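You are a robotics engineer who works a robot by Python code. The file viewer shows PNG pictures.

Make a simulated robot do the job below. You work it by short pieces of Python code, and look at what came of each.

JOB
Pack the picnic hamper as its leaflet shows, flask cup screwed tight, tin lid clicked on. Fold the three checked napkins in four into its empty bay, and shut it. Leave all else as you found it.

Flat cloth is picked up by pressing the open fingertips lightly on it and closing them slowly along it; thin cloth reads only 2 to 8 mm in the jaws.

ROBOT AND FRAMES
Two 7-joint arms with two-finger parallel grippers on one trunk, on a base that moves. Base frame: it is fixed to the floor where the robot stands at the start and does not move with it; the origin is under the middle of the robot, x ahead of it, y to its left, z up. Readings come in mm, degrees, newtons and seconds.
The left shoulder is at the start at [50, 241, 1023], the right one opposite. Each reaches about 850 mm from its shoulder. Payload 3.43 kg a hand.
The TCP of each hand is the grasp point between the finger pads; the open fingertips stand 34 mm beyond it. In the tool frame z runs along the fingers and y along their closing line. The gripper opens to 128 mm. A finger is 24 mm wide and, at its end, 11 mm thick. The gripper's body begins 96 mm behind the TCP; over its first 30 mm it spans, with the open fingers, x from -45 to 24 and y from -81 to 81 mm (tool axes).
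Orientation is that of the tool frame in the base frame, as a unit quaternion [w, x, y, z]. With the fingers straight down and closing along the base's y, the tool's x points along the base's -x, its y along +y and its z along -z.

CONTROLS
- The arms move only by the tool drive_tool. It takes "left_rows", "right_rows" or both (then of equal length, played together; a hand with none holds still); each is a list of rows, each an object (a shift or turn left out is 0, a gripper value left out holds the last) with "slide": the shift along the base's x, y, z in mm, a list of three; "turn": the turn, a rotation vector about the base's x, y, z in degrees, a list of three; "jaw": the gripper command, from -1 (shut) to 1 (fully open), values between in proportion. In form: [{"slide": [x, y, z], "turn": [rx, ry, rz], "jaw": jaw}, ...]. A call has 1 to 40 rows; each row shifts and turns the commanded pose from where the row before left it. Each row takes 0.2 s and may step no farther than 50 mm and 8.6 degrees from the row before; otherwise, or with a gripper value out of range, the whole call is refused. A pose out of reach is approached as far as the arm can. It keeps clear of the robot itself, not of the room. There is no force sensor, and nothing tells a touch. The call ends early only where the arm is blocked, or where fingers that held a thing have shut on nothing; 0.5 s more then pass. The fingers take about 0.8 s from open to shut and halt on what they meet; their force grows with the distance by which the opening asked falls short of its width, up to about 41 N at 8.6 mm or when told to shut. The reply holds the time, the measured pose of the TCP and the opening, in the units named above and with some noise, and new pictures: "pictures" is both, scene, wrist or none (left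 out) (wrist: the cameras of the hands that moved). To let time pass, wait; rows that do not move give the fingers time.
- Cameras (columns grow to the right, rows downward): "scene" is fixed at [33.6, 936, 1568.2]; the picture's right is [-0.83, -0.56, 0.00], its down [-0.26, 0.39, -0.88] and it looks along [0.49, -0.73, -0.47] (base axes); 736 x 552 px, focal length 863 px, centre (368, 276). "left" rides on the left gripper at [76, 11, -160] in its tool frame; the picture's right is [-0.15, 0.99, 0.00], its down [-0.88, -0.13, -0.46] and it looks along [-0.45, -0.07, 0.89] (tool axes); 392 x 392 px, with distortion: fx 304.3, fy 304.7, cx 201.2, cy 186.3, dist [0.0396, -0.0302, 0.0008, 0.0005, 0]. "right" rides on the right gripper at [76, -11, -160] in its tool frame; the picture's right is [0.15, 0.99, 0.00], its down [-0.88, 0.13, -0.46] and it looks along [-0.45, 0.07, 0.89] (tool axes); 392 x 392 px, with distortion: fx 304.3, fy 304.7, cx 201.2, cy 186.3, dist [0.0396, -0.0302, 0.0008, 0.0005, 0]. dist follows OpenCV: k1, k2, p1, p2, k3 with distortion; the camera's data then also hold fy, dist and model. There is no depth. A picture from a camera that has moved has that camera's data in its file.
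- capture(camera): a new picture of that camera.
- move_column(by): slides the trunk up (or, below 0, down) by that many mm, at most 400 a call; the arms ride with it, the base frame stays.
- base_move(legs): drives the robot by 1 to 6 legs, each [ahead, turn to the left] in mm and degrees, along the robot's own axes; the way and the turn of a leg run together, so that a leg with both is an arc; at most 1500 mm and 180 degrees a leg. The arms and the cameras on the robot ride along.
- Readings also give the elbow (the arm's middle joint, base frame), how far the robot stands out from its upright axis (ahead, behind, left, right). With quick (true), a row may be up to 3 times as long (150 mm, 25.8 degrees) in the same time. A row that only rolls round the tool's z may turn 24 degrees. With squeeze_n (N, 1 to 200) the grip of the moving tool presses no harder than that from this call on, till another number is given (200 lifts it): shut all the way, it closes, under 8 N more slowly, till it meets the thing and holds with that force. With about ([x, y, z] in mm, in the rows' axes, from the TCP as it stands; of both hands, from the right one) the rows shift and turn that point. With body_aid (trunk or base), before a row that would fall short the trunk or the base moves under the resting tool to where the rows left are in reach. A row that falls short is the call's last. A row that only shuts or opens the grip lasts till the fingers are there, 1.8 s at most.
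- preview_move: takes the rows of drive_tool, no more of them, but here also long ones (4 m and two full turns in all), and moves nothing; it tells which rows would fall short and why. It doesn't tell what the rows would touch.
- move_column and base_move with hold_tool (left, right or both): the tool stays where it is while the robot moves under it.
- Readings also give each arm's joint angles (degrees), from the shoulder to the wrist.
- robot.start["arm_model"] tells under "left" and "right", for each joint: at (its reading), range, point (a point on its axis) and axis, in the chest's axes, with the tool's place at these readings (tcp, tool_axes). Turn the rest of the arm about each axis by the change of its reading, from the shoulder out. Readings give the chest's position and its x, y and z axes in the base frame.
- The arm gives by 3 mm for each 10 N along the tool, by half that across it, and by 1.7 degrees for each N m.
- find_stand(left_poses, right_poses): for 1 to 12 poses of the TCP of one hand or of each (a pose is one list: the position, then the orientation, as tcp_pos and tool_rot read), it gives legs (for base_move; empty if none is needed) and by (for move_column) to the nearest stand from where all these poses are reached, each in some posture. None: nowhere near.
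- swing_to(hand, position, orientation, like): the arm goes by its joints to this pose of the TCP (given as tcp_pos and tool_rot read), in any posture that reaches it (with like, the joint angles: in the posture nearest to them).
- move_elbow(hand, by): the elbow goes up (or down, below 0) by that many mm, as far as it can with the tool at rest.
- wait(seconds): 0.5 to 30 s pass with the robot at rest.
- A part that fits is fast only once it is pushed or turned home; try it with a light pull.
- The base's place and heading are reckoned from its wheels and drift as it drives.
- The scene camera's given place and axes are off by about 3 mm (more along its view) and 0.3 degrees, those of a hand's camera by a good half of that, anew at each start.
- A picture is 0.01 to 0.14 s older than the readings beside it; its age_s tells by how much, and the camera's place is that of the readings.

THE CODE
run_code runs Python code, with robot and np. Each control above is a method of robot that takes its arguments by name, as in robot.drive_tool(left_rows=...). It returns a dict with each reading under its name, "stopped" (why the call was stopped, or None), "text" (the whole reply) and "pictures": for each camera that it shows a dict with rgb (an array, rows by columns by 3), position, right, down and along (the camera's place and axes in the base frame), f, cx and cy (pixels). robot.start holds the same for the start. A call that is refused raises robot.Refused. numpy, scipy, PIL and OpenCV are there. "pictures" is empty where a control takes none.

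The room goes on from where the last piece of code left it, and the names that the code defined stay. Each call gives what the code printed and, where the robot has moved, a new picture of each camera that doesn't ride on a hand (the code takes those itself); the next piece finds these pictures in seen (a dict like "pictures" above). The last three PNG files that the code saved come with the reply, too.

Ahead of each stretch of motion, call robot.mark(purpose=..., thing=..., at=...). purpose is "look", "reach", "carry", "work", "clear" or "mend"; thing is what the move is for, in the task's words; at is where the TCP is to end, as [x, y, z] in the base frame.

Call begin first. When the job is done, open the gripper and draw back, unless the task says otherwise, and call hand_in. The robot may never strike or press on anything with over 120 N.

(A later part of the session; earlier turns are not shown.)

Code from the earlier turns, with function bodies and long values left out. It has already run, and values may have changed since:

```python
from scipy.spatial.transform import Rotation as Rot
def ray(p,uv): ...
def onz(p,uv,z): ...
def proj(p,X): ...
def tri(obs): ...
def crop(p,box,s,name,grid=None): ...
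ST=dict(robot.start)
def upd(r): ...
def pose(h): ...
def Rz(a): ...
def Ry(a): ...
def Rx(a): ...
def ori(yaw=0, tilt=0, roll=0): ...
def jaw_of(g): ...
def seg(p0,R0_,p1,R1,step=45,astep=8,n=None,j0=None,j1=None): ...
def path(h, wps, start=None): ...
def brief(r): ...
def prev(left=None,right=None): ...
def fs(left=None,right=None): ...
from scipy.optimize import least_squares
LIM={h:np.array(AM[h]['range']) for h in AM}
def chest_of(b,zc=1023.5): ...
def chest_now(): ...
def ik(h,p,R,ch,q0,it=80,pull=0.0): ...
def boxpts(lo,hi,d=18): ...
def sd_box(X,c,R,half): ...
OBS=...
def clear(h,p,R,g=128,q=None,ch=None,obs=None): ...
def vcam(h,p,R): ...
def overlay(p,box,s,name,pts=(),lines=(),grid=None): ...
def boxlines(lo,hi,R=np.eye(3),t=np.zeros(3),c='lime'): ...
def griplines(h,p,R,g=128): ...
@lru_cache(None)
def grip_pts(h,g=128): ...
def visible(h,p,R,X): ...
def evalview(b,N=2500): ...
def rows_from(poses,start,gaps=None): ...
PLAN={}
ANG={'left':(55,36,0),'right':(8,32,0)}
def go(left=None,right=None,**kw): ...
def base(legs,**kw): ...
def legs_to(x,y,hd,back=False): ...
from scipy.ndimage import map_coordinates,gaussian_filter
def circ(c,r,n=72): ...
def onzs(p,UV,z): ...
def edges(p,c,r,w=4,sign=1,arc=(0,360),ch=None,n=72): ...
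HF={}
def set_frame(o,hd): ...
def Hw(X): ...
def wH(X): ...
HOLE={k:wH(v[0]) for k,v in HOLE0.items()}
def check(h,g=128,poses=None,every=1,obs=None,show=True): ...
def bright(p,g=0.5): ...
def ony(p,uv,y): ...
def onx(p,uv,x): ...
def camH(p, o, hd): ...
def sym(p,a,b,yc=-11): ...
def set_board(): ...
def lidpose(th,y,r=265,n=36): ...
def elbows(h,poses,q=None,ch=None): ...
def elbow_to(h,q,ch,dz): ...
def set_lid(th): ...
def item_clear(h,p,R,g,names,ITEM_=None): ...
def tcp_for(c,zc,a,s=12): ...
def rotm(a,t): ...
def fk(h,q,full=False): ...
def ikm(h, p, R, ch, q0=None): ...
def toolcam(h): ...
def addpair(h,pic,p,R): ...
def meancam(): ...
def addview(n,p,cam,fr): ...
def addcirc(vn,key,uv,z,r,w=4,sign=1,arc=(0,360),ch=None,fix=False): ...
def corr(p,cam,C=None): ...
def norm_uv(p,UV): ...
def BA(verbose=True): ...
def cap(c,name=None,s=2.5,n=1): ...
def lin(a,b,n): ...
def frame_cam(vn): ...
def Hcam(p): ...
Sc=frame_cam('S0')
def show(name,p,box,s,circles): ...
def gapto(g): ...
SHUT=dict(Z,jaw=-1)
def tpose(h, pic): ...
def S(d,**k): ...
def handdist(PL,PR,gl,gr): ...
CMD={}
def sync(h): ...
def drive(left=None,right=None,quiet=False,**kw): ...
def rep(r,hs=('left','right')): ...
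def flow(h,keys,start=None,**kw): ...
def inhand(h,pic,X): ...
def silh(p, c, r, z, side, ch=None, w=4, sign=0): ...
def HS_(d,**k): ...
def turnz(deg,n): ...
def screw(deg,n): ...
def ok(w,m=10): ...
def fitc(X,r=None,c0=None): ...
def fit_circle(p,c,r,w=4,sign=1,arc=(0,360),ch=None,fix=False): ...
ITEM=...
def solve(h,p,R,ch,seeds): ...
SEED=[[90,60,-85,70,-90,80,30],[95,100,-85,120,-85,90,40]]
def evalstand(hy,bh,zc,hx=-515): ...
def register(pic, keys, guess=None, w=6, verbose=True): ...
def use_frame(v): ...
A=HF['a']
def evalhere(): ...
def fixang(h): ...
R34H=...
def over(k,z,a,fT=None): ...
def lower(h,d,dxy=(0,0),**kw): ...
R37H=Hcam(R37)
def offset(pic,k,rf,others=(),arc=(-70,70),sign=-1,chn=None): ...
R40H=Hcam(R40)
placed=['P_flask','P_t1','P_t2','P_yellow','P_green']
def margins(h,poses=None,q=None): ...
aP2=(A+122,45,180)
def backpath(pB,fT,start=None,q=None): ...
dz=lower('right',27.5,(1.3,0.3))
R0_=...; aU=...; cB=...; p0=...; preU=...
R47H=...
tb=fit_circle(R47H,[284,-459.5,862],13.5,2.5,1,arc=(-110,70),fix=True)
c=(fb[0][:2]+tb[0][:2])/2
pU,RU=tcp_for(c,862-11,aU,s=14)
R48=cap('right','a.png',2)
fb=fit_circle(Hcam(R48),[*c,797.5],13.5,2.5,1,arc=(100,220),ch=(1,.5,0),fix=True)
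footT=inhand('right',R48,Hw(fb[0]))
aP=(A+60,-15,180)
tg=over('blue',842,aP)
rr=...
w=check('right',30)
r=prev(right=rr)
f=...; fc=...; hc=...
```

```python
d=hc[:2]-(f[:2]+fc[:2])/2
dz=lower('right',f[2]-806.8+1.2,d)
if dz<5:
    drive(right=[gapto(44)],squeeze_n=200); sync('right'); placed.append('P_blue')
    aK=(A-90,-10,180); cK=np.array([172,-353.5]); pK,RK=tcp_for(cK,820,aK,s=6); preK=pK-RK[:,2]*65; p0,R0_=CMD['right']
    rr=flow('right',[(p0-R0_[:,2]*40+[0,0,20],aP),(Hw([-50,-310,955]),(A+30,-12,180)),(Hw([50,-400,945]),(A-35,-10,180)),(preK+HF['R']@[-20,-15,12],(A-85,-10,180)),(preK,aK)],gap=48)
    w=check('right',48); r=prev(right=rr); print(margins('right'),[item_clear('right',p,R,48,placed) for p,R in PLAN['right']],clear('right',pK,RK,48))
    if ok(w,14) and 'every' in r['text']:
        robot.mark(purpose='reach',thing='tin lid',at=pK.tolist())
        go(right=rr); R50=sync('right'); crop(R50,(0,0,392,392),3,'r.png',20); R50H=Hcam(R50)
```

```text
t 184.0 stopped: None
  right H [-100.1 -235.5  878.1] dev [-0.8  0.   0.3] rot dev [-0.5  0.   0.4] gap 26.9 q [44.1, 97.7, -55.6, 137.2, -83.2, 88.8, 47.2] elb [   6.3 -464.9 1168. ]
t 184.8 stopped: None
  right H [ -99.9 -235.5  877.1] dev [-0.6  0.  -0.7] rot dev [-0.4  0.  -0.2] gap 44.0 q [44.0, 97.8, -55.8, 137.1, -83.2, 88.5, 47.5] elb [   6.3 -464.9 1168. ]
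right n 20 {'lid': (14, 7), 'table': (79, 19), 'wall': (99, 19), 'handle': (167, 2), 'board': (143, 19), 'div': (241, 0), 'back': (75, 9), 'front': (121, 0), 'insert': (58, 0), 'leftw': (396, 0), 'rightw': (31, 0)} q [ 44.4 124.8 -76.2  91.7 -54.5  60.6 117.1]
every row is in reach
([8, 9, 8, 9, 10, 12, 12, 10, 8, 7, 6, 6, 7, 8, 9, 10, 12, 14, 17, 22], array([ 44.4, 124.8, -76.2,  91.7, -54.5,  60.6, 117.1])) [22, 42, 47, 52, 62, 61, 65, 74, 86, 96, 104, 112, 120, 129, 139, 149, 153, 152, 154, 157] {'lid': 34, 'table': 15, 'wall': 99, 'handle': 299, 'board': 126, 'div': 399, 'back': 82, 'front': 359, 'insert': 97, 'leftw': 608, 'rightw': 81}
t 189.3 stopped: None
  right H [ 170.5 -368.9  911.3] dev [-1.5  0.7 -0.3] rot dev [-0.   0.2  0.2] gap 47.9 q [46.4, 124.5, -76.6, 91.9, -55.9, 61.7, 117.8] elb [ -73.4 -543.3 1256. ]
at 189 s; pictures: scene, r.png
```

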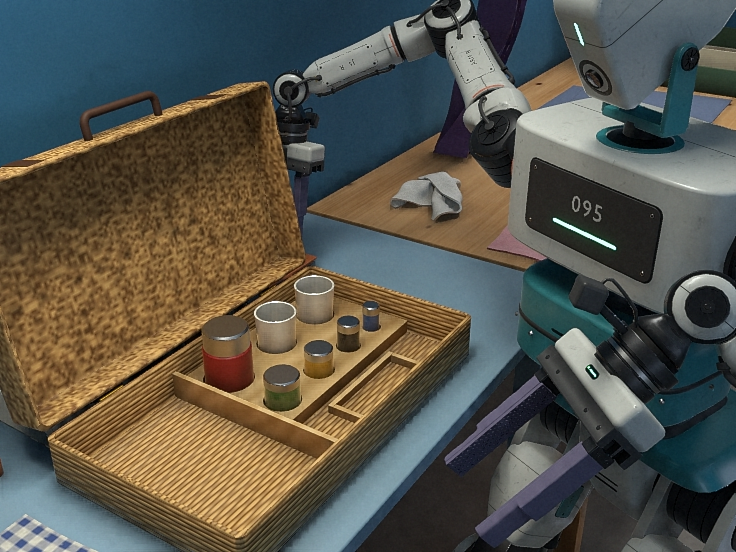

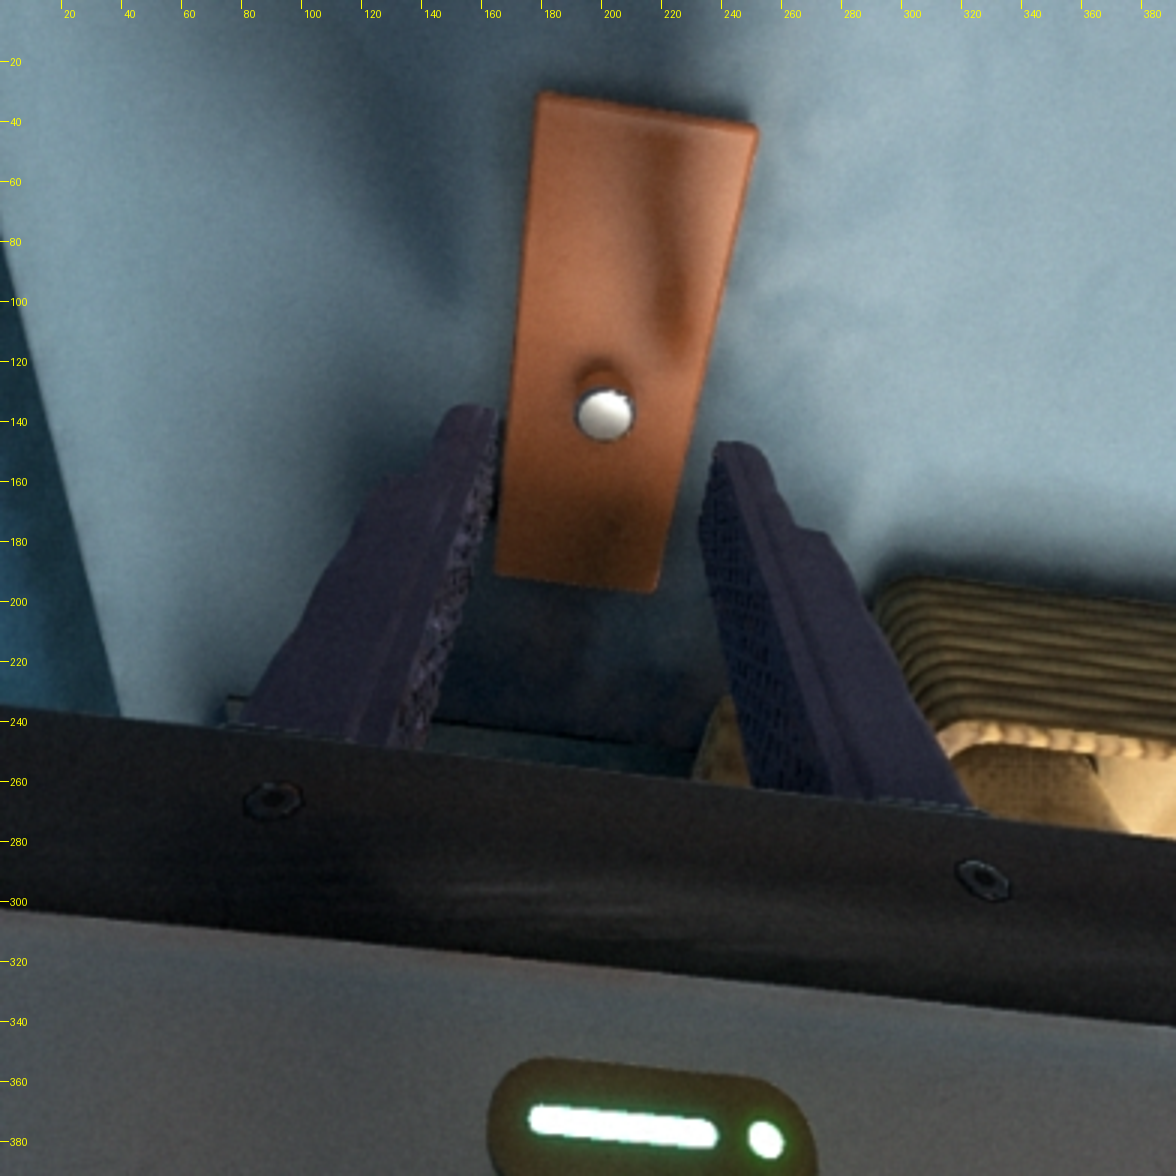

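```python
def rect(c,L,W,ang):
    R=Rz(ang); return np.array([[-W/2,-L/2,0],[W/2,-L/2,0],[W/2,L/2,0],[-W/2,L/2,0],[-W/2,-L/2,0]])@R.T+c
def line_edges(p,P0,P1,nrm,w=3,sign=-1,chn=(1,0,-1),n=16,rng_=(0.08,0.92)):
    I=gaussian_filter(p['rgb'].astype(float)@np.array(chn,float),0.6); out=[]
    for t in np.linspace(*rng_,n):
        s=np.linspace(-w,w,49); X=P0+(P1-P0)*t+np.outer(s,nrm); uv=proj(p,X)
        if (uv<1).any() or (uv[:,0]>I.shape[1]-2).any() or (uv[:,1]>I.shape[0]-2).any(): continue
        g=np.gradient(map_coordinates(I,[uv[:,1],uv[:,0]],order=3)); g=g*sign if sign else np.abs(g); k=g.argmax()
        if 0<k<48: out.append(X[k])
    return np.array(out).reshape(-1,3)
def fit_rect(p,c,L,W,ang,w=3,sides=(0,1,2,3),fix=False,rngs=None,**kw):
    # sides: 0 = -y end, 1 = +x side, 2 = +y end, 3 = -x side
    v=np.array([c[0],c[1],ang,L,W],float)
    for it in range(3):
        C=rect([v[0],v[1],c[2]],v[3],v[4],v[2]); N=np.array([[0,-1,0],[1,0,0],[0,1,0],[-1,0,0.]]); E={s:line_edges(p,C[s],C[s+1],Rz(v[2])@N[s],w if it==0 else min(w,2),rng_=(rngs or {}).get(s,(.08,.92)),**kw) for s in sides}
        def f(u):
            r=[((E[s]-[u[0],u[1],0])@Rz(u[2]))@N[s]-(u[3]/2 if s in(0,2) else u[4]/2) for s in sides]
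            return np.r_[np.concatenate(r),(u[3:]-[L,W])*(20 if fix else 0.02),(u[:3]-v[:3])*0.01]
        s_=least_squares(f,v,loss='cauchy',f_scale=0.4); v=s_.x
    return np.round(v,2).tolist(),round(float(np.median(np.abs(s_.fun))),2)
for z in(808,810,812): print(z,fit_rect(R50H,[172,-353,z],149,55,-0.5,4),fit_rect(R40H,[172,-353,z],149,55,-0.5,4,sides=(0,1,3),fix=True),fit_rect(R34H,[172,-353,z],149,55,-0.5,4,sides=(1,2),fix=True))
for z in(824,827,830): print(z,fit_circle(R50H,onz(R50H,(201.5,137.5),z),8,2,-1)[:3],fit_circle(R37H,onz(R37H,(38,23.5),z),8,2,-1)[:3])
crop(R50,(160,100,240,200),10,'a.png',10)
```

```text
808 ([169.42, -350.83, 0.26, 150.5, 55.85], 0.07) ([171.0, -353.9, 0.19, 149.0, 55.0], 0.08) ([171.77, -351.53, 0.23, 149.0, 55.0], 0.09)
810 ([169.54, -351.81, 0.27, 149.29, 55.4], 0.08) ([171.75, -354.28, 0.12, 149.0, 55.0], 0.01) ([172.25, -351.93, 0.23, 149.0, 55.0], 0.08)
812 ([169.65, -352.79, 0.28, 148.06, 54.94], 0.08) ([172.51, -354.67, 0.02, 149.0, 55.0], 0.07) ([172.75, -352.33, 0.16, 149.0, 55.0], 0.08)
824 (array([ 169.2, -349.8,  824. ]), 7.29, 0.1) (array([ 169.7, -352.1,  824. ]), 7.28, 0.09)
827 (array([ 169.4, -351.3,  827. ]), 7.19, 0.09) (array([ 169.9, -353.5,  827. ]), 7.21, 0.09)
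830 (array([ 169.6, -352.9,  830. ]), 7.09, 0.09) (array([ 170.1, -354.9,  830. ]), 7.12, 0.09)
at 189 s; pictures: a.png
```

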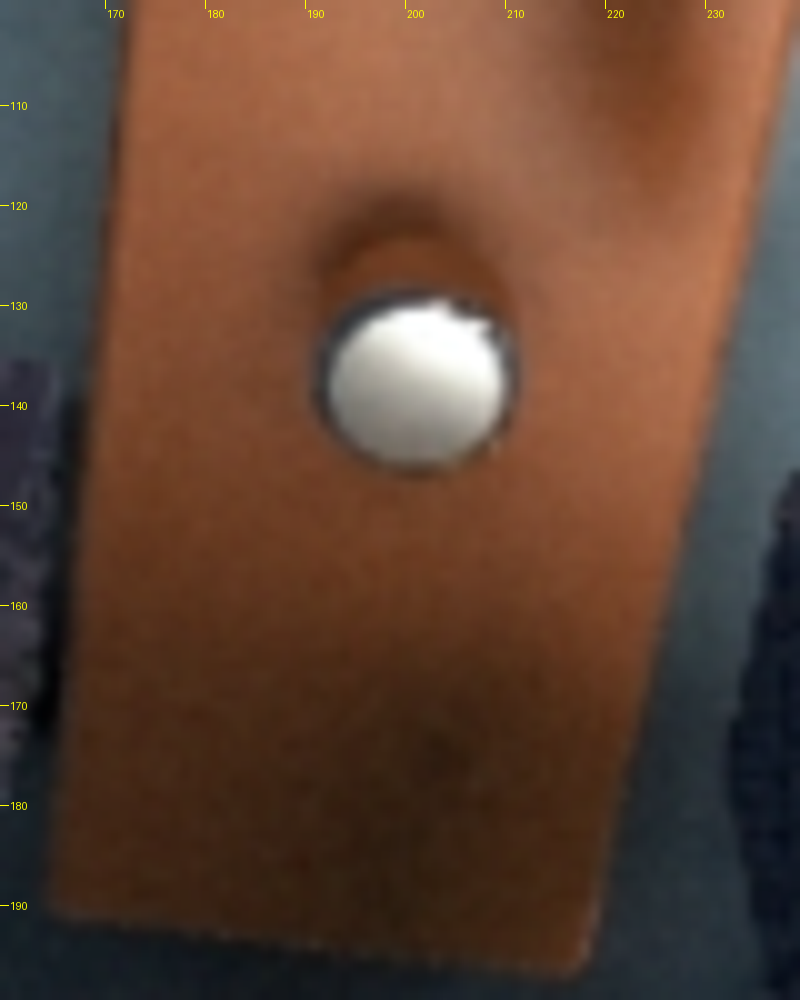

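```python
import inspect
for k,v in ST.items():
    if k!='text': print(k,v)
print(OBS.keys()); print(ITEM); print(placed); print(ANG, HF)
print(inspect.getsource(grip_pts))
print(LIM)
R51=cap('right','r51.png',2,3); L51=cap('left','l51.png',2,1); S51=robot.capture(camera='scene')
```

```text
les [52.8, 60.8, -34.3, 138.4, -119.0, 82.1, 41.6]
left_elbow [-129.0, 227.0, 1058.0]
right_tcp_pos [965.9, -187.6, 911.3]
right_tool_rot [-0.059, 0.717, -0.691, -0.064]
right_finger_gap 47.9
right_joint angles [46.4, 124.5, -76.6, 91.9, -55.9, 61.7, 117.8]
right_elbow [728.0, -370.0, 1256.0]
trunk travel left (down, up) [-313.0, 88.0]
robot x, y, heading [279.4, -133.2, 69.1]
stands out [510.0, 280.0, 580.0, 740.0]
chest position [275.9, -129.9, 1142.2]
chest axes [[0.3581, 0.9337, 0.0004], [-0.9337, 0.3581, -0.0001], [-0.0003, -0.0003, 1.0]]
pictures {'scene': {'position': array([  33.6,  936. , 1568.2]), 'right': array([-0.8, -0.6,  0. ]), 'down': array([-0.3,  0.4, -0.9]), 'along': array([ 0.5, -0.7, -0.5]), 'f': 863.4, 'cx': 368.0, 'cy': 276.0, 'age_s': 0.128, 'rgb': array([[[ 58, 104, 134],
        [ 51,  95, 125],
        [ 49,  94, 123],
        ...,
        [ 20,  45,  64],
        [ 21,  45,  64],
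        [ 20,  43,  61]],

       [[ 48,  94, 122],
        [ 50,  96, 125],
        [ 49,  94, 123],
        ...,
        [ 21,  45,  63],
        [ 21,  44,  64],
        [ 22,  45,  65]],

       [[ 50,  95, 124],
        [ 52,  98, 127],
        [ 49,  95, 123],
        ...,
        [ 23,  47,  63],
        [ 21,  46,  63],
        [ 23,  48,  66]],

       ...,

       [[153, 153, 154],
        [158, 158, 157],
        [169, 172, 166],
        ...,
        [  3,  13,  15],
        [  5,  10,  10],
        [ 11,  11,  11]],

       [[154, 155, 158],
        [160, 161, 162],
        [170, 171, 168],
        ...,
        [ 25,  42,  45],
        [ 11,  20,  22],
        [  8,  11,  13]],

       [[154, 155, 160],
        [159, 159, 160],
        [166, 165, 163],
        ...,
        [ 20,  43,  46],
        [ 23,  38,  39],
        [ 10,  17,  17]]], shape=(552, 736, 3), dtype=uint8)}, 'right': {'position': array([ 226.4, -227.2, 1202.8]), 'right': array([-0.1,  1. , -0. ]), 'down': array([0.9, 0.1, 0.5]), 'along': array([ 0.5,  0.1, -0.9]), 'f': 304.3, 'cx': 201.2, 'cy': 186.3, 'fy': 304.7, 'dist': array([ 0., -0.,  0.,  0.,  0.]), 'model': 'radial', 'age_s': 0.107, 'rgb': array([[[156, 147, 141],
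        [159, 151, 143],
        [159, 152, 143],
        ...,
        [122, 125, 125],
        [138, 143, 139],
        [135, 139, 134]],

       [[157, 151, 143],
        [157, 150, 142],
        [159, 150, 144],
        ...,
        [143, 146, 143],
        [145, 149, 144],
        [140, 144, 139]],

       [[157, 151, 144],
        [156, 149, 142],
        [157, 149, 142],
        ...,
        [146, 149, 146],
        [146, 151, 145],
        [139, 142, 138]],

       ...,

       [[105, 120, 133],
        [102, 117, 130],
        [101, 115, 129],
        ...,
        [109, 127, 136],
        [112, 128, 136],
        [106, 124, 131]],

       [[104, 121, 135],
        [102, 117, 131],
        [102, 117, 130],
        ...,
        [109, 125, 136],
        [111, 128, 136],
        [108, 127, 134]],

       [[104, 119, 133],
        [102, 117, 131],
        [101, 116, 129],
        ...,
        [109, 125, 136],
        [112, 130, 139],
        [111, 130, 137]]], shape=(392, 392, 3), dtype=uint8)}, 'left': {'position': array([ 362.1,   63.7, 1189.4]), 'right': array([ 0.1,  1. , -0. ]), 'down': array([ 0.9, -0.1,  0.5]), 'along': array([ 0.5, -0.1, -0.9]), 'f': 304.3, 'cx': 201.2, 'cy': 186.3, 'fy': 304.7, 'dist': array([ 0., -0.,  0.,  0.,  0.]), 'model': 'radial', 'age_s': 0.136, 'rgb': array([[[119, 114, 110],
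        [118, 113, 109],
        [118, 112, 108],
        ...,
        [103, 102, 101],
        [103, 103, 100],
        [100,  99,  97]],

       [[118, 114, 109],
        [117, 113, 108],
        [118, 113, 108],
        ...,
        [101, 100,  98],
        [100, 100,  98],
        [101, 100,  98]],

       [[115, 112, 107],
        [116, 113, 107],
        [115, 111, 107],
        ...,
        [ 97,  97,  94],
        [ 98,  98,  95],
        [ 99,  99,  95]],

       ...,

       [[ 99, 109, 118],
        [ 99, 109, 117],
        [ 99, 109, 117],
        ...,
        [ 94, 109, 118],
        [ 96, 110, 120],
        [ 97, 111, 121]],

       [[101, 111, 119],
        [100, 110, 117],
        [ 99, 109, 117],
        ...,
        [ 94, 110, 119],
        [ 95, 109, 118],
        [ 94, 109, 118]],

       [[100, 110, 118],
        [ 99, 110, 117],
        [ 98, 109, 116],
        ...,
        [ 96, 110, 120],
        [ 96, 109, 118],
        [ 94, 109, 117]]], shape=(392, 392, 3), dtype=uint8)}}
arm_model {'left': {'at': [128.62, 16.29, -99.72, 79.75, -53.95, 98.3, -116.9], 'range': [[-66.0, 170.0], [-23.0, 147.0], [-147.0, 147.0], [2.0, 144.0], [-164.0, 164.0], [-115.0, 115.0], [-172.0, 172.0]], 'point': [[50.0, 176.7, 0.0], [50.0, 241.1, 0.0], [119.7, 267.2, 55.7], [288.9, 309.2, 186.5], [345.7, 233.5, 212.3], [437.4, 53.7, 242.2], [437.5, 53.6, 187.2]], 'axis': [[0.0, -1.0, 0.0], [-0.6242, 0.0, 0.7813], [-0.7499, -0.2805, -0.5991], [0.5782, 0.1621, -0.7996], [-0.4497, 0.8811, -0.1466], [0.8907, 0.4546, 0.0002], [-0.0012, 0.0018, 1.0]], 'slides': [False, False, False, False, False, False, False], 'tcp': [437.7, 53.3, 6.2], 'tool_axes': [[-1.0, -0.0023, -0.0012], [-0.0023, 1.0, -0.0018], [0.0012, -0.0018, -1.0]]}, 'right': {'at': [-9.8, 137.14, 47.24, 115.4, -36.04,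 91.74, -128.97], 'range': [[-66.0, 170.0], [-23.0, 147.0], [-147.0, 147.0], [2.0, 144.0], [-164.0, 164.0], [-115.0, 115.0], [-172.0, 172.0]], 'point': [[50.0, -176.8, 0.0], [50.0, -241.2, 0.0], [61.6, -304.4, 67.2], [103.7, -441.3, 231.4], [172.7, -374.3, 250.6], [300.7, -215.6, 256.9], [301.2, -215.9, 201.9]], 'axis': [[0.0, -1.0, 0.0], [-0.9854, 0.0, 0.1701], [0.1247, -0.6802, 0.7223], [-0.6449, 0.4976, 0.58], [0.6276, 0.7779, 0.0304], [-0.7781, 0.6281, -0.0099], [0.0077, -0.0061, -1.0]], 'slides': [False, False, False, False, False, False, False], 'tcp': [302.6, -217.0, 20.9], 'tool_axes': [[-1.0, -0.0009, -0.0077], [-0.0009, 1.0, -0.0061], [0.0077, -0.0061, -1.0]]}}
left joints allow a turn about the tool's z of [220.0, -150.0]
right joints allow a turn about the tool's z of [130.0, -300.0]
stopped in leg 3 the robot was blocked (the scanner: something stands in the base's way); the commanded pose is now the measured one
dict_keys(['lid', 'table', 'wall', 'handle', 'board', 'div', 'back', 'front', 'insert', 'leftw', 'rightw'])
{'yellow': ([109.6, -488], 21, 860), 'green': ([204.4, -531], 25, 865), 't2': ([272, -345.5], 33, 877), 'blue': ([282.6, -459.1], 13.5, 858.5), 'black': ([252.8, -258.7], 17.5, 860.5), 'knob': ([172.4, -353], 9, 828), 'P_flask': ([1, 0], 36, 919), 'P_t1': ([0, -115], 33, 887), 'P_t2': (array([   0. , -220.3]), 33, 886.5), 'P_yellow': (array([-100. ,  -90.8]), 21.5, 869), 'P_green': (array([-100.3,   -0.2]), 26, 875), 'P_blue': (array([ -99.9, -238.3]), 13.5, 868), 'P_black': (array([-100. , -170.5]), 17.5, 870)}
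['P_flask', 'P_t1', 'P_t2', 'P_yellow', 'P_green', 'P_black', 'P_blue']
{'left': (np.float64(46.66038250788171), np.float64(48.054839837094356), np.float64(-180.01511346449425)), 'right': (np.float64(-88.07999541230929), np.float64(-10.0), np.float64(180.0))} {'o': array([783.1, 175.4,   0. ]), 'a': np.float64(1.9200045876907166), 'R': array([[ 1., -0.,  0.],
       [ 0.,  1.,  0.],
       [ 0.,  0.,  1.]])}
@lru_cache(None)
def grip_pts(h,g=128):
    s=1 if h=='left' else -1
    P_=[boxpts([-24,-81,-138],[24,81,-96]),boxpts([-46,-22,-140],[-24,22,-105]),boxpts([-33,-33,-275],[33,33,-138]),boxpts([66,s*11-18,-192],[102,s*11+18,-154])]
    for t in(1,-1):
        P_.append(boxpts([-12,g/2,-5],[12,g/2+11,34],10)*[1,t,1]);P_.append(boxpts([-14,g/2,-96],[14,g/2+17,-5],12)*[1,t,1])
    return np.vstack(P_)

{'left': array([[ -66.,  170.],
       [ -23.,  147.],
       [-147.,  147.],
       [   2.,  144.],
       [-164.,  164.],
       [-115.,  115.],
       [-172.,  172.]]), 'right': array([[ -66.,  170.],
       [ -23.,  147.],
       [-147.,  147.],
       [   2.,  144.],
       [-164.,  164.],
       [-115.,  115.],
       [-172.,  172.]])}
at 189 s; pictures: r51.png, l51.png
```

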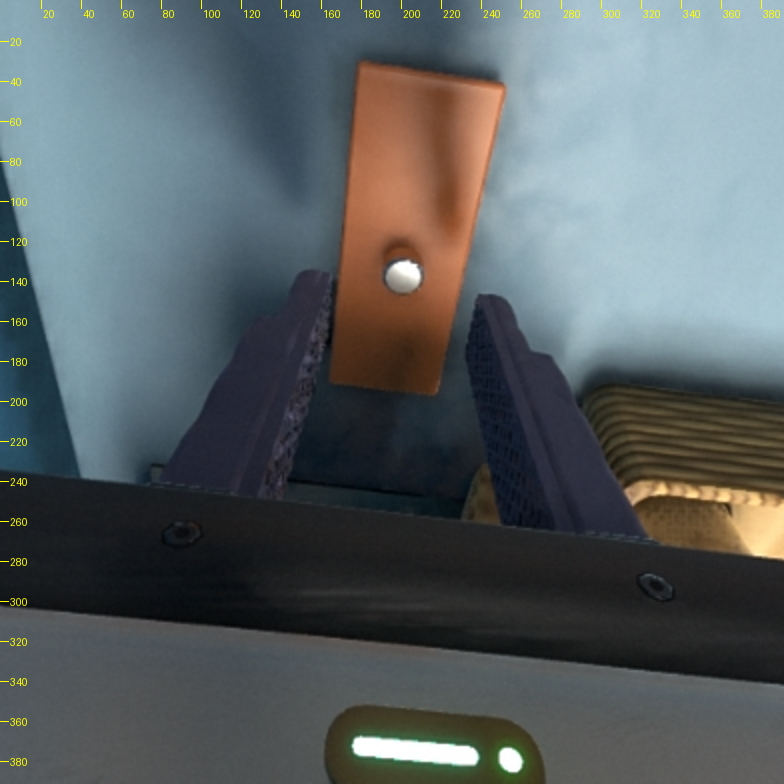

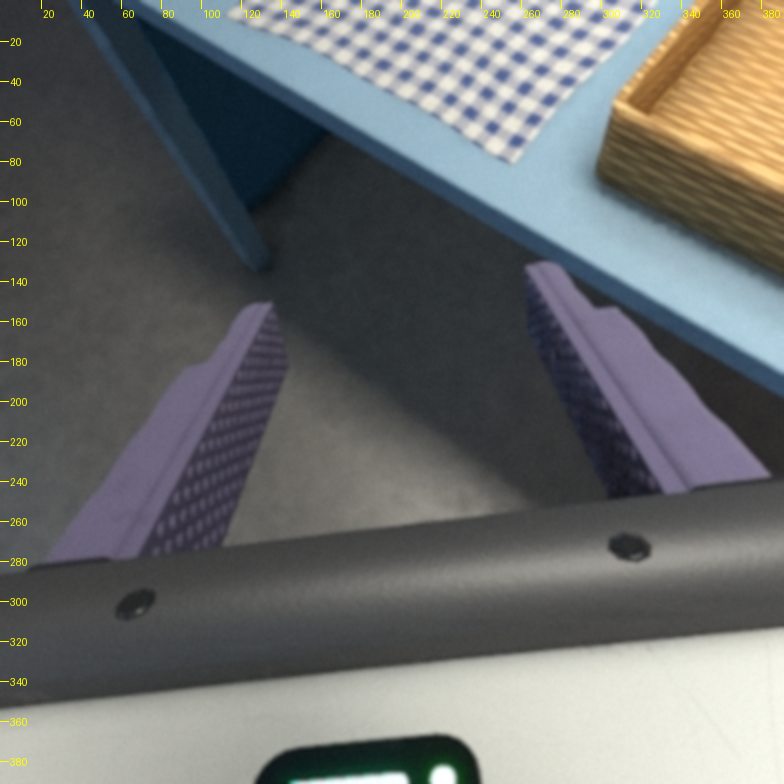

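```python
A=HF['a']
Sn=dict(Sc); Sn['rgb']=S51['pictures']['scene']['rgb']; crop(Sn,(0,0,736,552),1.5,'s51.png',grid=40)
print(wH(CMD['right'][0]),wH(pose('right')[0]))
aK=(A-90,-10,180)
pK,RK=tcp_for([169.5,-352.3],819.5,aK,s=6); print(wH(pK))
X=wH(grip_pts('right',16)@RK.T+pK); print('lowest',X[:,2].min())
rows=flow('right',[(pK,aK)],step=25,gap=40); print(len(rows)); check('right',48); print(margins('right'))
```

```text
[ 171.6 -368.9  911.2] [ 170.5 -368.9  911.3]
[ 169.5 -357.2  847.1]
lowest 811.5073753499237
3
right n 3 {'lid': (33, 2), 'table': (14, 2), 'wall': (100, 0), 'handle': (279, 0), 'board': (125, 2), 'div': (397, 2), 'back': (79, 2), 'front': (221, 0), 'insert': (95, 2), 'leftw': (607, 0), 'rightw': (78, 2)} q [ 46.2 118.4 -83.8  91.7 -57.8  52.3 119.1]
([25, 26, 29], array([ 46.2, 118.4, -83.8,  91.7, -57.8,  52.3, 119.1]))
at 189 s; pictures: s51.png
```

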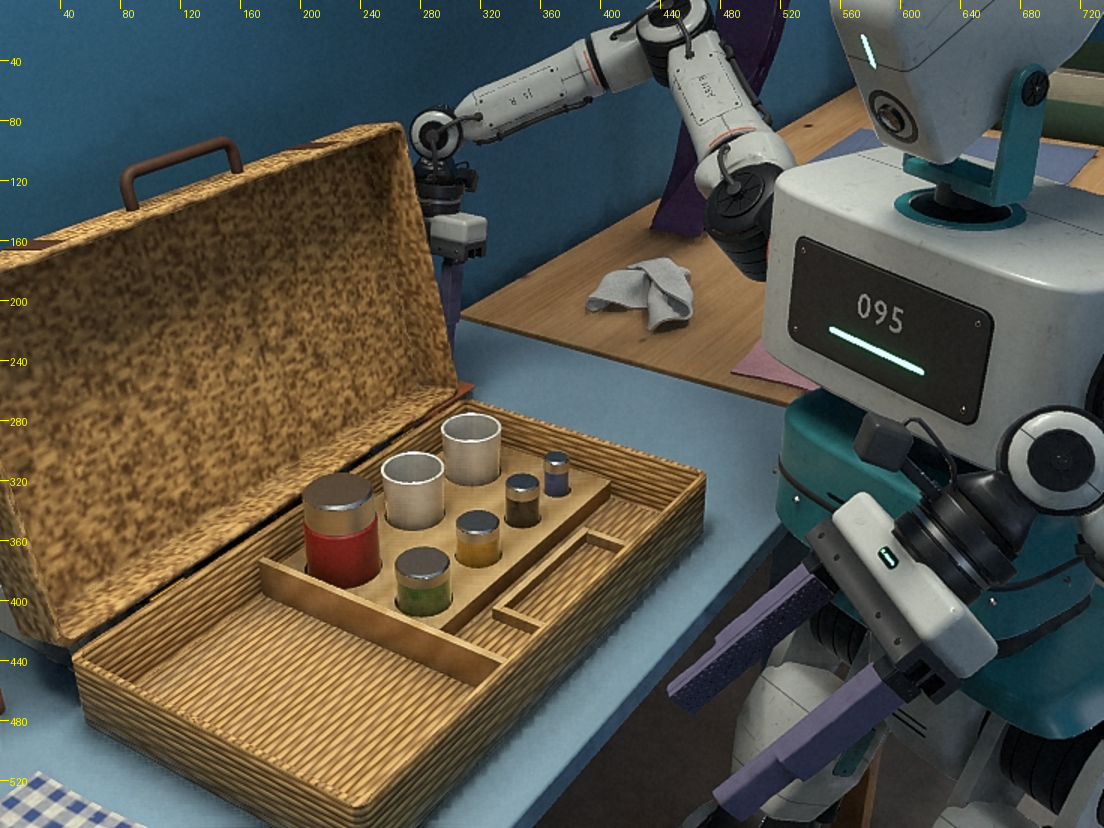

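```python
pK,RK=tcp_for([169.5,-352.3],820.3,aK,s=6)
robot.mark(purpose='reach',thing='tin lid',at=pK.tolist())
rows=flow('right',[(pK,aK)],step=18,gap=36)
go(right=rows)
R52=cap('right','r52.png',2,3)
p,R=tpose('right',R52); print(wH(p))
Hc=Hcam(R52)
C=rect([169.5,-352,810.5],149,55,0.27); 
overlay(Hc,(100,0,320,260),3.5,'r52.png',lines=[(C,(0,255,0)),(circ([169.5,-352.3,828.5],8.3),(255,0,0))],grid=20)
```

```text
t 190.5 stopped: None
  right H [ 168.7 -357.9  848.1] dev [-0.8 -0.7  0.2] rot dev [ 0.2 -0.2  0.3] gap 35.8 q [46.8, 119.0, -84.1, 92.1, -57.8, 52.2, 118.7] elb [ -54.  -532.9 1234. ]
[ 169.7 -358.   847.8]
at 190 s; pictures: scene, r52.png
```

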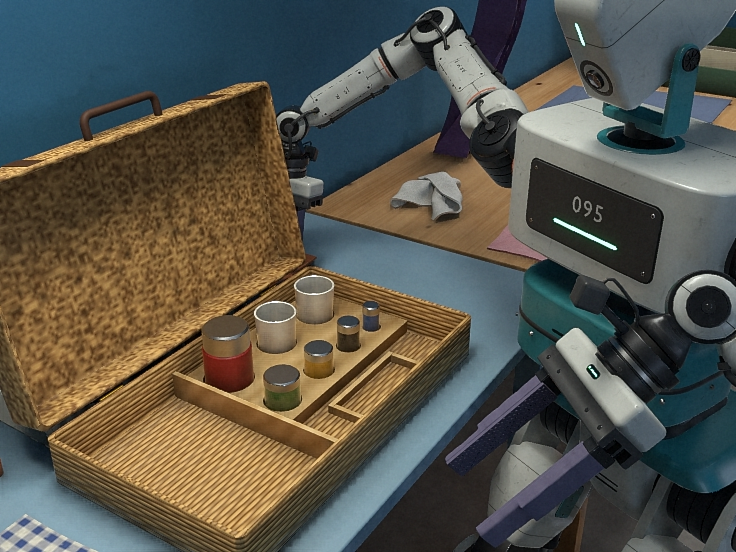

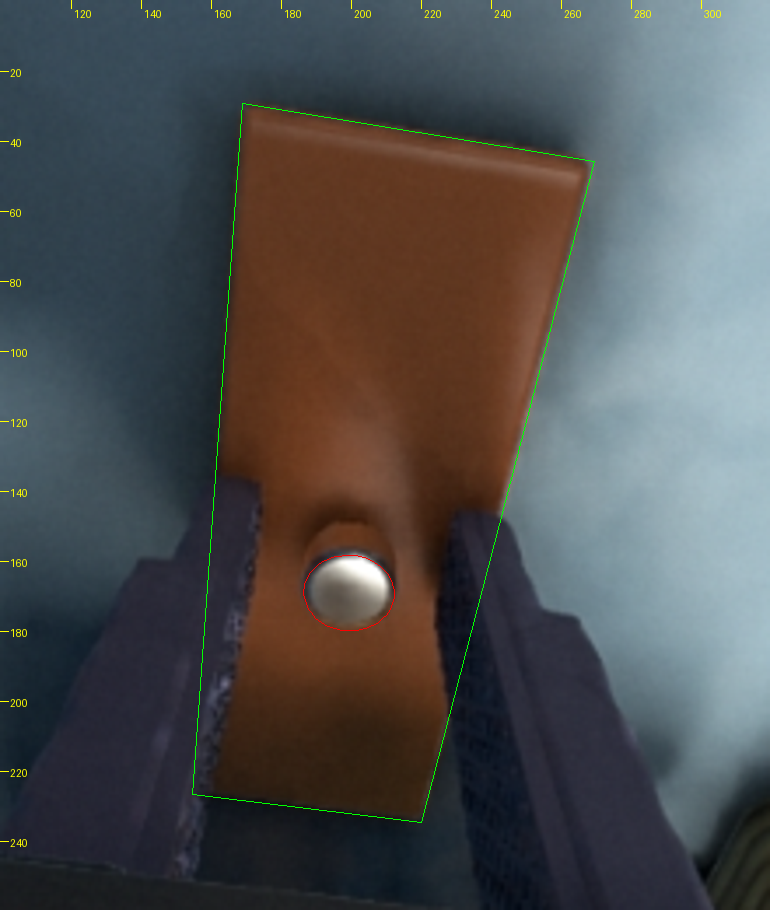

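```python
drive(right=[{'jaw':-1}])
R53=cap('right',None,2,3); Hc=Hcam(R53)
print(fit_rect(Hc,[169.5,-352,810.5],149,55,0.27,w=2.5,sides=(0,1,3),fix=True,rngs={1:(.05,.3),3:(.7,.95)},sign=1))
overlay(Hc,(100,0,320,260),3.5,'r53.png',lines=[(C,(0,255,0)),(circ([169.5,-352.3,828.5],8.3),(255,0,0))],grid=20)
```

```text
t 191.2 stopped: None
  right H [ 168.7 -357.9  847.9] dev [-0.8 -0.7  0. ] rot dev [ 0.2 -0.2  0.3] gap 16.2 q [46.8, 119.0, -84.1, 92.1, -57.8, 52.2, 118.7] elb [ -54.  -532.9 1234. ]
([172.1, -349.74, 0.31, 149.0, 55.0], 0.09)
at 191 s; pictures: scene, r53.png
```

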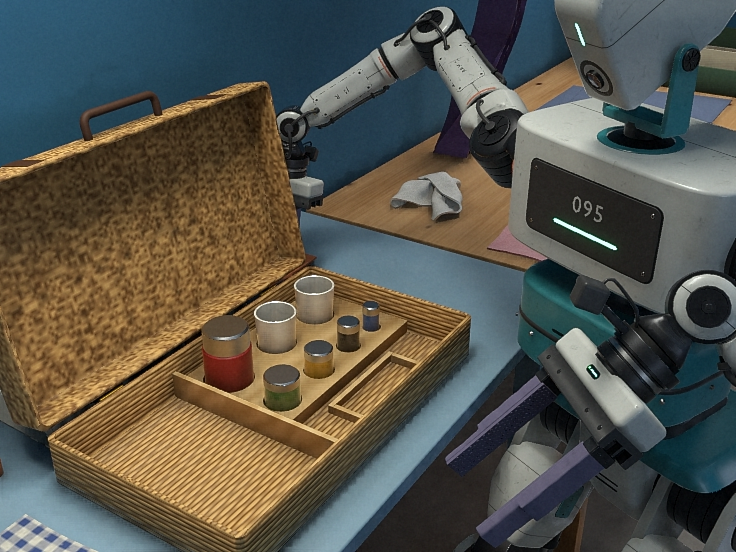

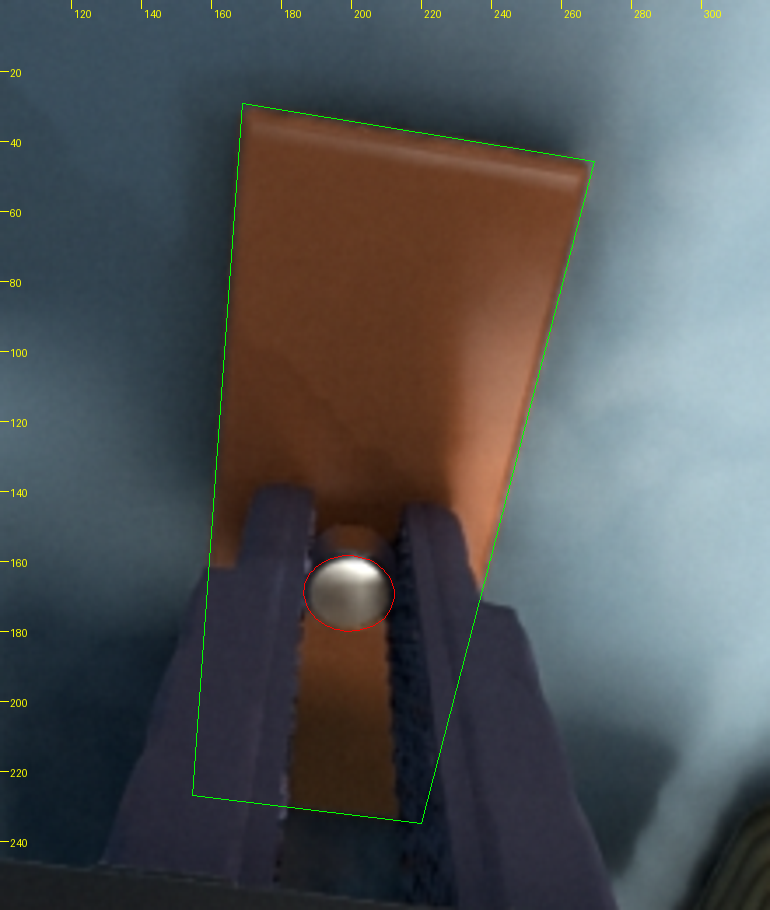

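```python
pt,Rt=tpose('right',R53)
lidT=Rt.T@(Hw([169.5,-352,810.5])-pt); lidR=Rt.T@HF['R']@Rz(0.27); print(lidT); R53k=R53
LIDPTS=boxpts([-27.5,-74.5,-12],[27.5,74.5,0],8)
def obj_clear(poses,T,Rl,pts,obs=None):
    w={}
    for i,(p,R) in enumerate(poses):
        X=(pts@Rl.T+T)@R.T+p
        for k in (obs or OBS):
            d=round(float(sd_box(X,*OBS[k]).min()))
            if k not in w or d<w[k][0]: w[k]=(d,i)
    return w
bx,by,bh=ST['robot x, y, heading']
def bodyw(v,b=None):
    b=b or ST['robot x, y, heading']; return np.array([b[0],b[1],0])+Rz(b[2])@np.array(v,float)
pC=bodyw([330,-330,1030]); print(wH(pC))
keys=[(Hw([169.5,-372,868]),aK),(Hw([160,-430,905]),aK),(Hw([40,-440,985]),(A-75,-10,180)),(Hw([-70,-300,1025]),(A-45,-10,180)),(pC,(bh-80,-10,180))]
rows=flow('right',keys,step=42)
check('right',16); print(margins('right')); print(obj_clear(PLAN['right'],lidT,lidR,LIDPTS))
print([np.round(wH(e[0])).tolist() for e in elbows('right',PLAN['right'])])
prev(right=rows)
```

```text
[ 0.7  0.3 37.7]
[ -81.7 -115.4 1030. ]
right n 15 {'lid': (61, 0), 'table': (44, 0), 'wall': (102, 0), 'handle': (111, 14), 'board': (155, 0), 'div': (207, 14), 'back': (110, 0), 'front': (196, 12), 'insert': (125, 0), 'leftw': (380, 14), 'rightw': (109, 0)} q [ 91.5  81.4 -66.9 120.6 -67.8 105.5 124.4]
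([23, 19, 13, 6, 2, 2, 2, 2, 3, 5, 7, 9, 10, 10, 10], array([ 91.5,  81.4, -66.9, 120.6, -67.8, 105.5, 124.4]))
{'lid': (25, 0), 'table': (30, 0), 'wall': (156, 0), 'handle': (252, 14), 'board': (99, 0), 'div': (179, 14), 'back': (71, 3), 'front': (140, 13), 'insert': (87, 0), 'leftw': (353, 14), 'rightw': (71, 3)}
[[-71.0, -545.0, 1247.0], [-92.0, -559.0, 1256.0], [-119.0, -570.0, 1272.0], [-151.0, -580.0, 1287.0], [-185.0, -621.0, 1225.0], [-190.0, -633.0, 1116.0], [-190.0, -632.0, 1100.0], [-181.0, -629.0, 1102.0], [-158.0, -621.0, 1109.0], [-123.0, -605.0, 1119.0], [-80.0, -577.0, 1131.0], [-39.0, -538.0, 1141.0], [-7.0, -492.0, 1147.0], [16.0, -443.0, 1150.0], [30.0, -395.0, 1151.0]]
every row is in reach
at 191 s; pictures: scene
```

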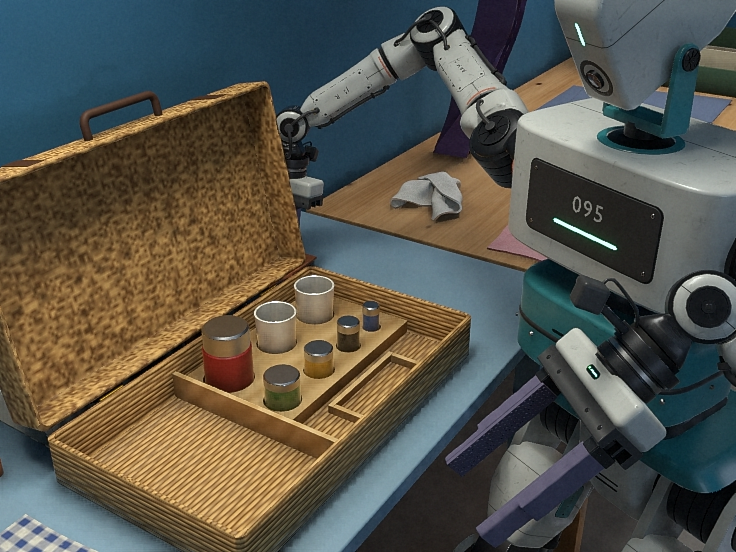

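```python
pC=bodyw([340,-280,1005]); print(wH(pC))
keys=[(Hw([169.5,-372,868]),aK),(Hw([160,-425,900]),aK),(Hw([40,-420,960]),(A-72,-10,180)),(Hw([-80,-280,1000]),(A-42,-10,180)),(pC,(bh-80,-10,180))]
rows=flow('right',keys,step=42)
w=check('right',16); print(margins('right')); w2=obj_clear(PLAN['right'],lidT,lidR,LIDPTS); print(w2)
print(min(item_clear('right',p,R,16,placed) for p,R in PLAN['right']))
r=prev(right=rows)
if ok(w,20) and ok(w2,15) and 'every row' in r['text']:
    robot.mark(purpose='carry',thing='tin lid',at=pC.tolist())
    go(right=rows)
    R54=cap('right',None,2,3); p,R=tpose('right',R54)
    overlay(R54,(0,0,392,392),2,'r54.png',lines=[((rect([0,0,0],149,55,0)@lidR.T+lidT)@R.T+p,(0,255,0))],grid=20)
```

```text
[-123.9  -86.8 1005. ]
right n 15 {'lid': (56, 14), 'table': (44, 0), 'wall': (103, 0), 'handle': (145, 14), 'board': (155, 0), 'div': (169, 14), 'back': (110, 0), 'front': (150, 14), 'insert': (125, 0), 'leftw': (345, 14), 'rightw': (90, 8)} q [ 89.4  74.5 -69.3 124.1 -70.9 100.  132.9]
([23, 19, 12, 6, 2, 2, 3, 6, 6, 4, 3, 5, 8, 13, 15], array([ 89.4,  74.5, -69.3, 124.1, -70.9, 100. , 132.9]))
{'lid': (25, 0), 'table': (30, 0), 'wall': (156, 0), 'handle': (298, 14), 'board': (99, 0), 'div': (141, 14), 'back': (51, 3), 'front': (96, 14), 'insert': (85, 3), 'leftw': (319, 14), 'rightw': (51, 3)}
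91
every row is in reach
t 194.9 stopped: None
  right H [-124.5  -87.2 1005.2] dev [-0.6 -0.4  0.2] rot dev [0.  0.5 0.3] gap 16.2 q [80.7, 73.7, -59.6, 124.1, -71.8, 102.1, 133.2] elb [  35.  -353.8 1135. ]
at 195 s; pictures: scene, r54.png
```

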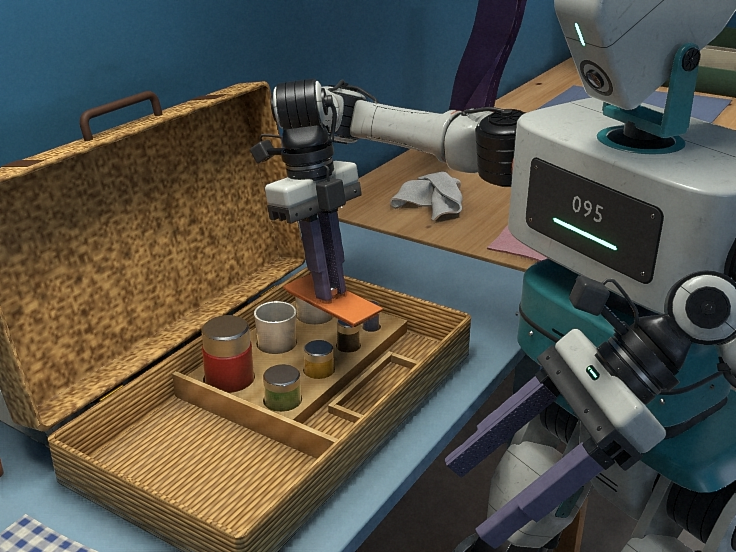

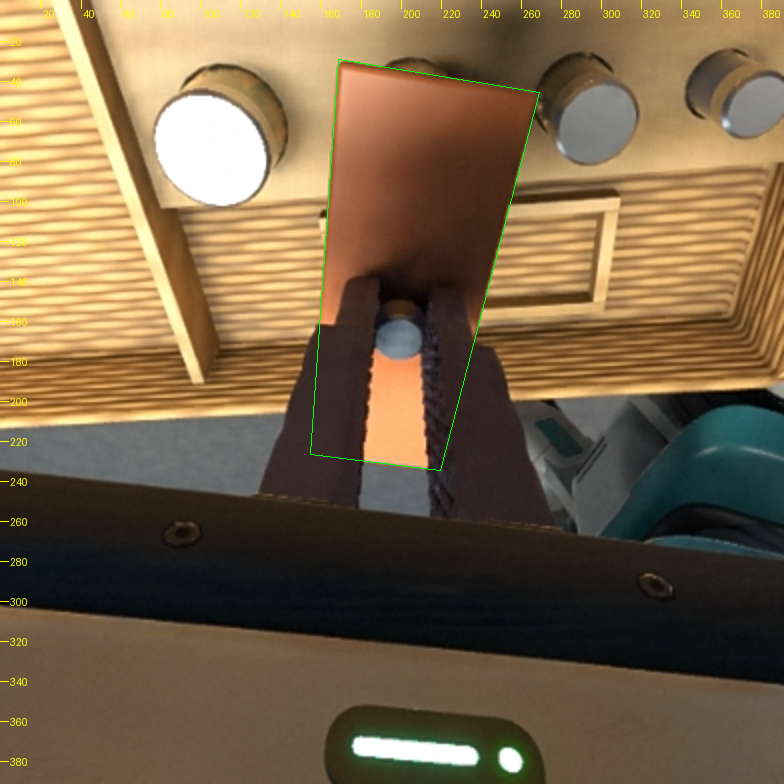

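```python
def chH(x,y,hd,zc=1142): 
    w=Hw([x,y,0]); return chest_of([w[0],w[1],hd+A],zc)
qL=np.array(ST['left_joint angles']); qR=np.array(ST['right_joint angles'])
def seq(h,keys,ch,q0,g=30,n=6):
    # follow poses from the present posture
    q=np.array(q0,float); out=[]
    p0,R0=fk(h,q); p0=ch[1]@p0+ch[0]; R0=ch[1]@R0
    for p,R in keys:
        for t in np.linspace(0,1,n+1)[1:]:
            Rt_=Rot.from_rotvec(Rot.from_matrix(R@R0.T).as_rotvec()*t).as_matrix()@R0
            q,e=ik(h,p0+(p-p0)*t,Rt_,ch,q)
        p0,R0=p,R
        c=clear(h,p,R,g,q,ch,['lid','handle','front','leftw','back'])
        out.append((round(e),round(float(np.minimum(q-LIM[h][:,0],LIM[h][:,1]-q).min())),min(c.values()),np.round(q).astype(int).tolist()))
    return out
for x,y,hd in[(-535,140,-23),(-535,140,-35),(-535,100,-25),(-535,180,-30),(-535,140,-12)]:
    ch=chH(x,y,hd); print(x,y,hd)
    for nm,a1,a2,y2 in[('camOut',(A+90,-12,-180),(A,-12,-180),-44),('old',(A-90,27,-180),(A-180,27,-180),-44),('old+',(A-90,27,-180),(A,27,-180),-194)]:
        o=seq('left',[(Hw([133,335,930]),ori(*a1)),(Hw([133,331,845]),ori(*a1)),(Hw([-120,331,930]),ori(*a1)),(Hw([-191,y2,920]),ori(*a2)),(Hw([-191,y2,853]),ori(*a2))],ch,qL)
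        print('  ',nm,o[1],o[2][:3],o[4])
    print('   right',seq('right',[(Hw([-191,-124,885]),ori(*aK))],ch,qR,16))
```

```text
-535 140 -23
   camOut (0, 16, 33, [50, 48, -28, 66, -115, 99, 115]) (0, 11, 46) (126, 2, 46, [-64, 145, 56, 123, -76, 39, 103])
   old (0, 29, 35, [51, 56, -39, 62, -90, 86, -72]) (0, 13, 45) (0, 8, 39, [60, 5, -61, 77, -98, 107, -90])
   old+ (0, 29, 35, [51, 56, -39, 62, -90, 86, -72]) (0, 13, 45) (253, 2, 36, [-64, 145, 59, 129, -117, 36, 125])
   right [(0, 23, 43, [73, 37, -74, 106, -94, 92, 134])]
-535 140 -35
   camOut (0, 28, 33, [28, 73, -23, 78, -95, 87, 120]) (0, 4, 46) (67, 2, 46, [-64, 145, 51, 118, -68, 45, 102])
   old (0, 43, 35, [27, 82, -33, 73, -69, 72, -73]) (0, 8, 45) (68, 2, 39, [-64, 145, 47, 112, -47, 44, -96])
   old+ (0, 43, 35, [27, 82, -33, 73, -69, 72, -73]) (0, 8, 45) (197, 2, 36, [-64, 145, 57, 127, -115, 43, 132])
   right [(0, 22, 43, [76, 20, -77, 93, -95, 93, 127])]
-535 100 -25
   camOut (0, 18, 33, [46, 56, -27, 67, -110, 97, 112]) (0, 11, 46) (88, 2, 46, [-64, 145, 53, 121, -69, 44, 96])
   old (0, 28, 35, [46, 62, -34, 61, -88, 87, -77]) (0, 16, 45) (92, 2, 39, [-64, 145, 50, 116, -50, 44, -100])
   old+ (0, 28, 35, [46, 62, -34, 61, -88, 87, -77]) (0, 16, 45) (215, 2, 36, [-64, 145, 58, 130, -117, 40, 127])
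   right [(0, 23, 43, [74, 29, -76, 105, -95, 92, 139])]
-535 180 -30
   camOut (0, 18, 33, [41, 56, -24, 75, -110, 97, 122]) (0, 5, 46) (118, 2, 46, [-64, 145, 53, 119, -69, 39, 99])
   old (0, 34, 35, [40, 66, -34, 72, -86, 81, -65]) (0, 7, 45) (120, 2, 39, [-64, 145, 50, 114, -49, 39, -96])
   old+ (0, 34, 35, [40, 66, -34, 72, -86, 81, -65]) (0, 7, 45) (249, 2, 36, [-64, 145, 58, 126, -115, 37, 127])
   right [(0, 22, 43, [75, 31, -74, 96, -94, 93, 124])]
-535 140 -12
   camOut (0, 17, 33, [63, 28, -34, 48, -125, 98, 107]) (0, 2, 46) (0, 12, 46, [66, -7, -72, 75, -106, 103, 90])
   old (0, 27, 35, [66, 36, -48, 44, -96, 88, -78]) (0, 21, 45) (0, 11, 39, [67, -9, -70, 61, -94, 104, -99])
   old+ (0, 27, 35, [66, 36, -48, 44, -96, 88, -78]) (0, 21, 45) (107, 2, 36, [67, -21, -84, 70, -139, 101, 108])
   right [(0, 25, 43, [70, 53, -72, 117, -93, 90, 140])]
at 195 s; pictures: none, as the robot has not moved
```

```python
for zc in (1142,1060):
  for x,y,hd in[(-535,140,-23),(-535,140,-35),(-535,60,-20),(-535,60,-10),(-535,140,-12)]:
    ch=chH(x,y,hd,zc); print(zc,x,y,hd)
    for nm,a1,a2,y2 in[('camOut',(A+90,-12,-180),(A,-12,-180),-44),('old',(A-90,27,-180),(A-180,27,-180),-44),('old+',(A-90,27,-180),(A,27,-180),-194)]:
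        o=[]
        for p,a in((Hw([133,331,845]),a1),(Hw([-191,y2,853]),a2)):
            q,e,m=ikm('left',p,ori(*a),ch,[80,50,-60,80,-80,90,{'camOut':100,'old':-80,'old+':0}[nm]]); o.append((round(e),round(m),np.round(q).astype(int).tolist()))
        print('  ',nm,o)
```

```text
1142 -535 140 -23
   camOut [(0, 31, [67, 58, -65, 66, -93, 84, 118]), (0, 33, [85, 10, -94, 88, -83, 82, 101])]
   old [(0, 35, [59, 60, -55, 62, -81, 80, -72]), (0, 30, [81, 10, -92, 77, -70, 85, -92])]
   old+ [(0, 35, [59, 60, -55, 62, -81, 80, -72]), (11, 0, [75, -23, -90, 65, -130, 97, 109])]
1142 -535 140 -35
   camOut [(0, 38, [60, 81, -67, 78, -83, 77, 120]), (0, 27, [76, 26, -84, 102, -91, 88, 110])]
   old [(0, 46, [50, 84, -61, 73, -64, 69, -75]), (0, 26, [71, 27, -79, 92, -80, 89, -82])]
   old+ [(0, 46, [47, 84, -58, 73, -64, 69, -74]), (0, 10, [87, -13, -102, 74, -112, 93, 123])]
1142 -535 60 -20
   camOut [(0, 29, [69, 58, -66, 58, -91, 86, 107]), (0, 27, [79, 20, -88, 102, -89, 88, 102])]
   old [(0, 30, [63, 59, -57, 49, -80, 85, -85]), (0, 25, [75, 21, -85, 91, -77, 90, -90])]
   old+ [(0, 30, [63, 59, -57, 49, -79, 85, -85]), (0, 7, [86, -16, -101, 83, -116, 94, 121])]
1142 -535 60 -10
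   camOut [(0, 28, [76, 37, -70, 39, -94, 87, 100]), (0, 30, [86, 7, -96, 92, -82, 83, 94])]
   old [(0, 25, [75, 37, -67, 27, -81, 87, -93]), (0, 26, [81, 6, -92, 79, -72, 89, -98])]
   old+ [(0, 25, [74, 37, -64, 27, -83, 87, -93]), (8, 0, [71, -23, -90, 78, -135, 100, 107])]
1142 -535 140 -12
   camOut [(0, 31, [77, 37, -76, 48, -91, 84, 112]), (0, 18, [83, -5, -92, 75, -85, 87, 92])]
   old [(0, 33, [72, 39, -67, 44, -82, 82, -78]), (0, 16, [80, -7, -91, 61, -72, 90, -101])]
   old+ [(0, 32, [71, 39, -63, 44, -84, 83, -78]), (51, 0, [73, -23, -90, 73, -134, 89, 105])]
1060 -535 140 -23
   camOut [(0, 25, [84, 60, -77, 68, -86, 90, 121]), (0, 30, [96, 10, -93, 89, -72, 85, 101])]
   old [(0, 26, [68, 62, -55, 65, -81, 89, -67]), (0, 29, [94, 10, -95, 79, -58, 86, -90])]
   old+ [(0, 27, [69, 62, -57, 65, -80, 88, -67]), (11, 0, [91, -23, -90, 67, -114, 98, 111])]
1060 -535 140 -35
   camOut [(0, 25, [66, 81, -59, 80, -85, 90, 123]), (0, 28, [93, 26, -90, 102, -75, 87, 111])]
   old [(0, 34, [56, 86, -54, 76, -67, 81, -68]), (0, 25, [85, 28, -83, 94, -68, 90, -79])]
   old+ [(0, 34, [49, 86, -47, 76, -68, 81, -68]), (0, 11, [102, -12, -102, 76, -98, 93, 122])]
1060 -535 60 -20
   camOut [(0, 25, [88, 61, -83, 59, -82, 90, 109]), (0, 29, [96, 21, -93, 103, -73, 86, 102])]
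   old [(0, 25, [79, 62, -70, 53, -74, 90, -80]), (0, 26, [91, 21, -91, 93, -62, 89, -89])]
   old+ [(0, 25, [78, 62, -70, 53, -74, 90, -80]), (0, 7, [102, -16, -99, 85, -101, 93, 121])]
1060 -535 60 -10
   camOut [(0, 25, [90, 39, -87, 42, -81, 90, 103]), (0, 30, [99, 7, -96, 93, -69, 84, 93])]
   old [(0, 24, [86, 41, -78, 33, -73, 91, -87]), (0, 26, [95, 7, -96, 81, -57, 89, -98])]
   old+ [(0, 23, [85, 40, -74, 33, -75, 92, -87]), (9, 0, [91, -23, -90, 80, -114, 98, 111])]
1060 -535 140 -12
   camOut [(0, 25, [88, 38, -80, 50, -86, 90, 114]), (0, 18, [94, -5, -90, 76, -74, 90, 93])]
   old [(0, 26, [79, 41, -66, 48, -82, 89, -73]), (0, 17, [94, -6, -95, 63, -57, 91, -99])]
   old+ [(0, 25, [79, 41, -64, 48, -83, 90, -72]), (51, 0, [91, -23, -90, 75, -115, 88, 108])]
at 195 s; pictures: none, as the robot has not moved
```

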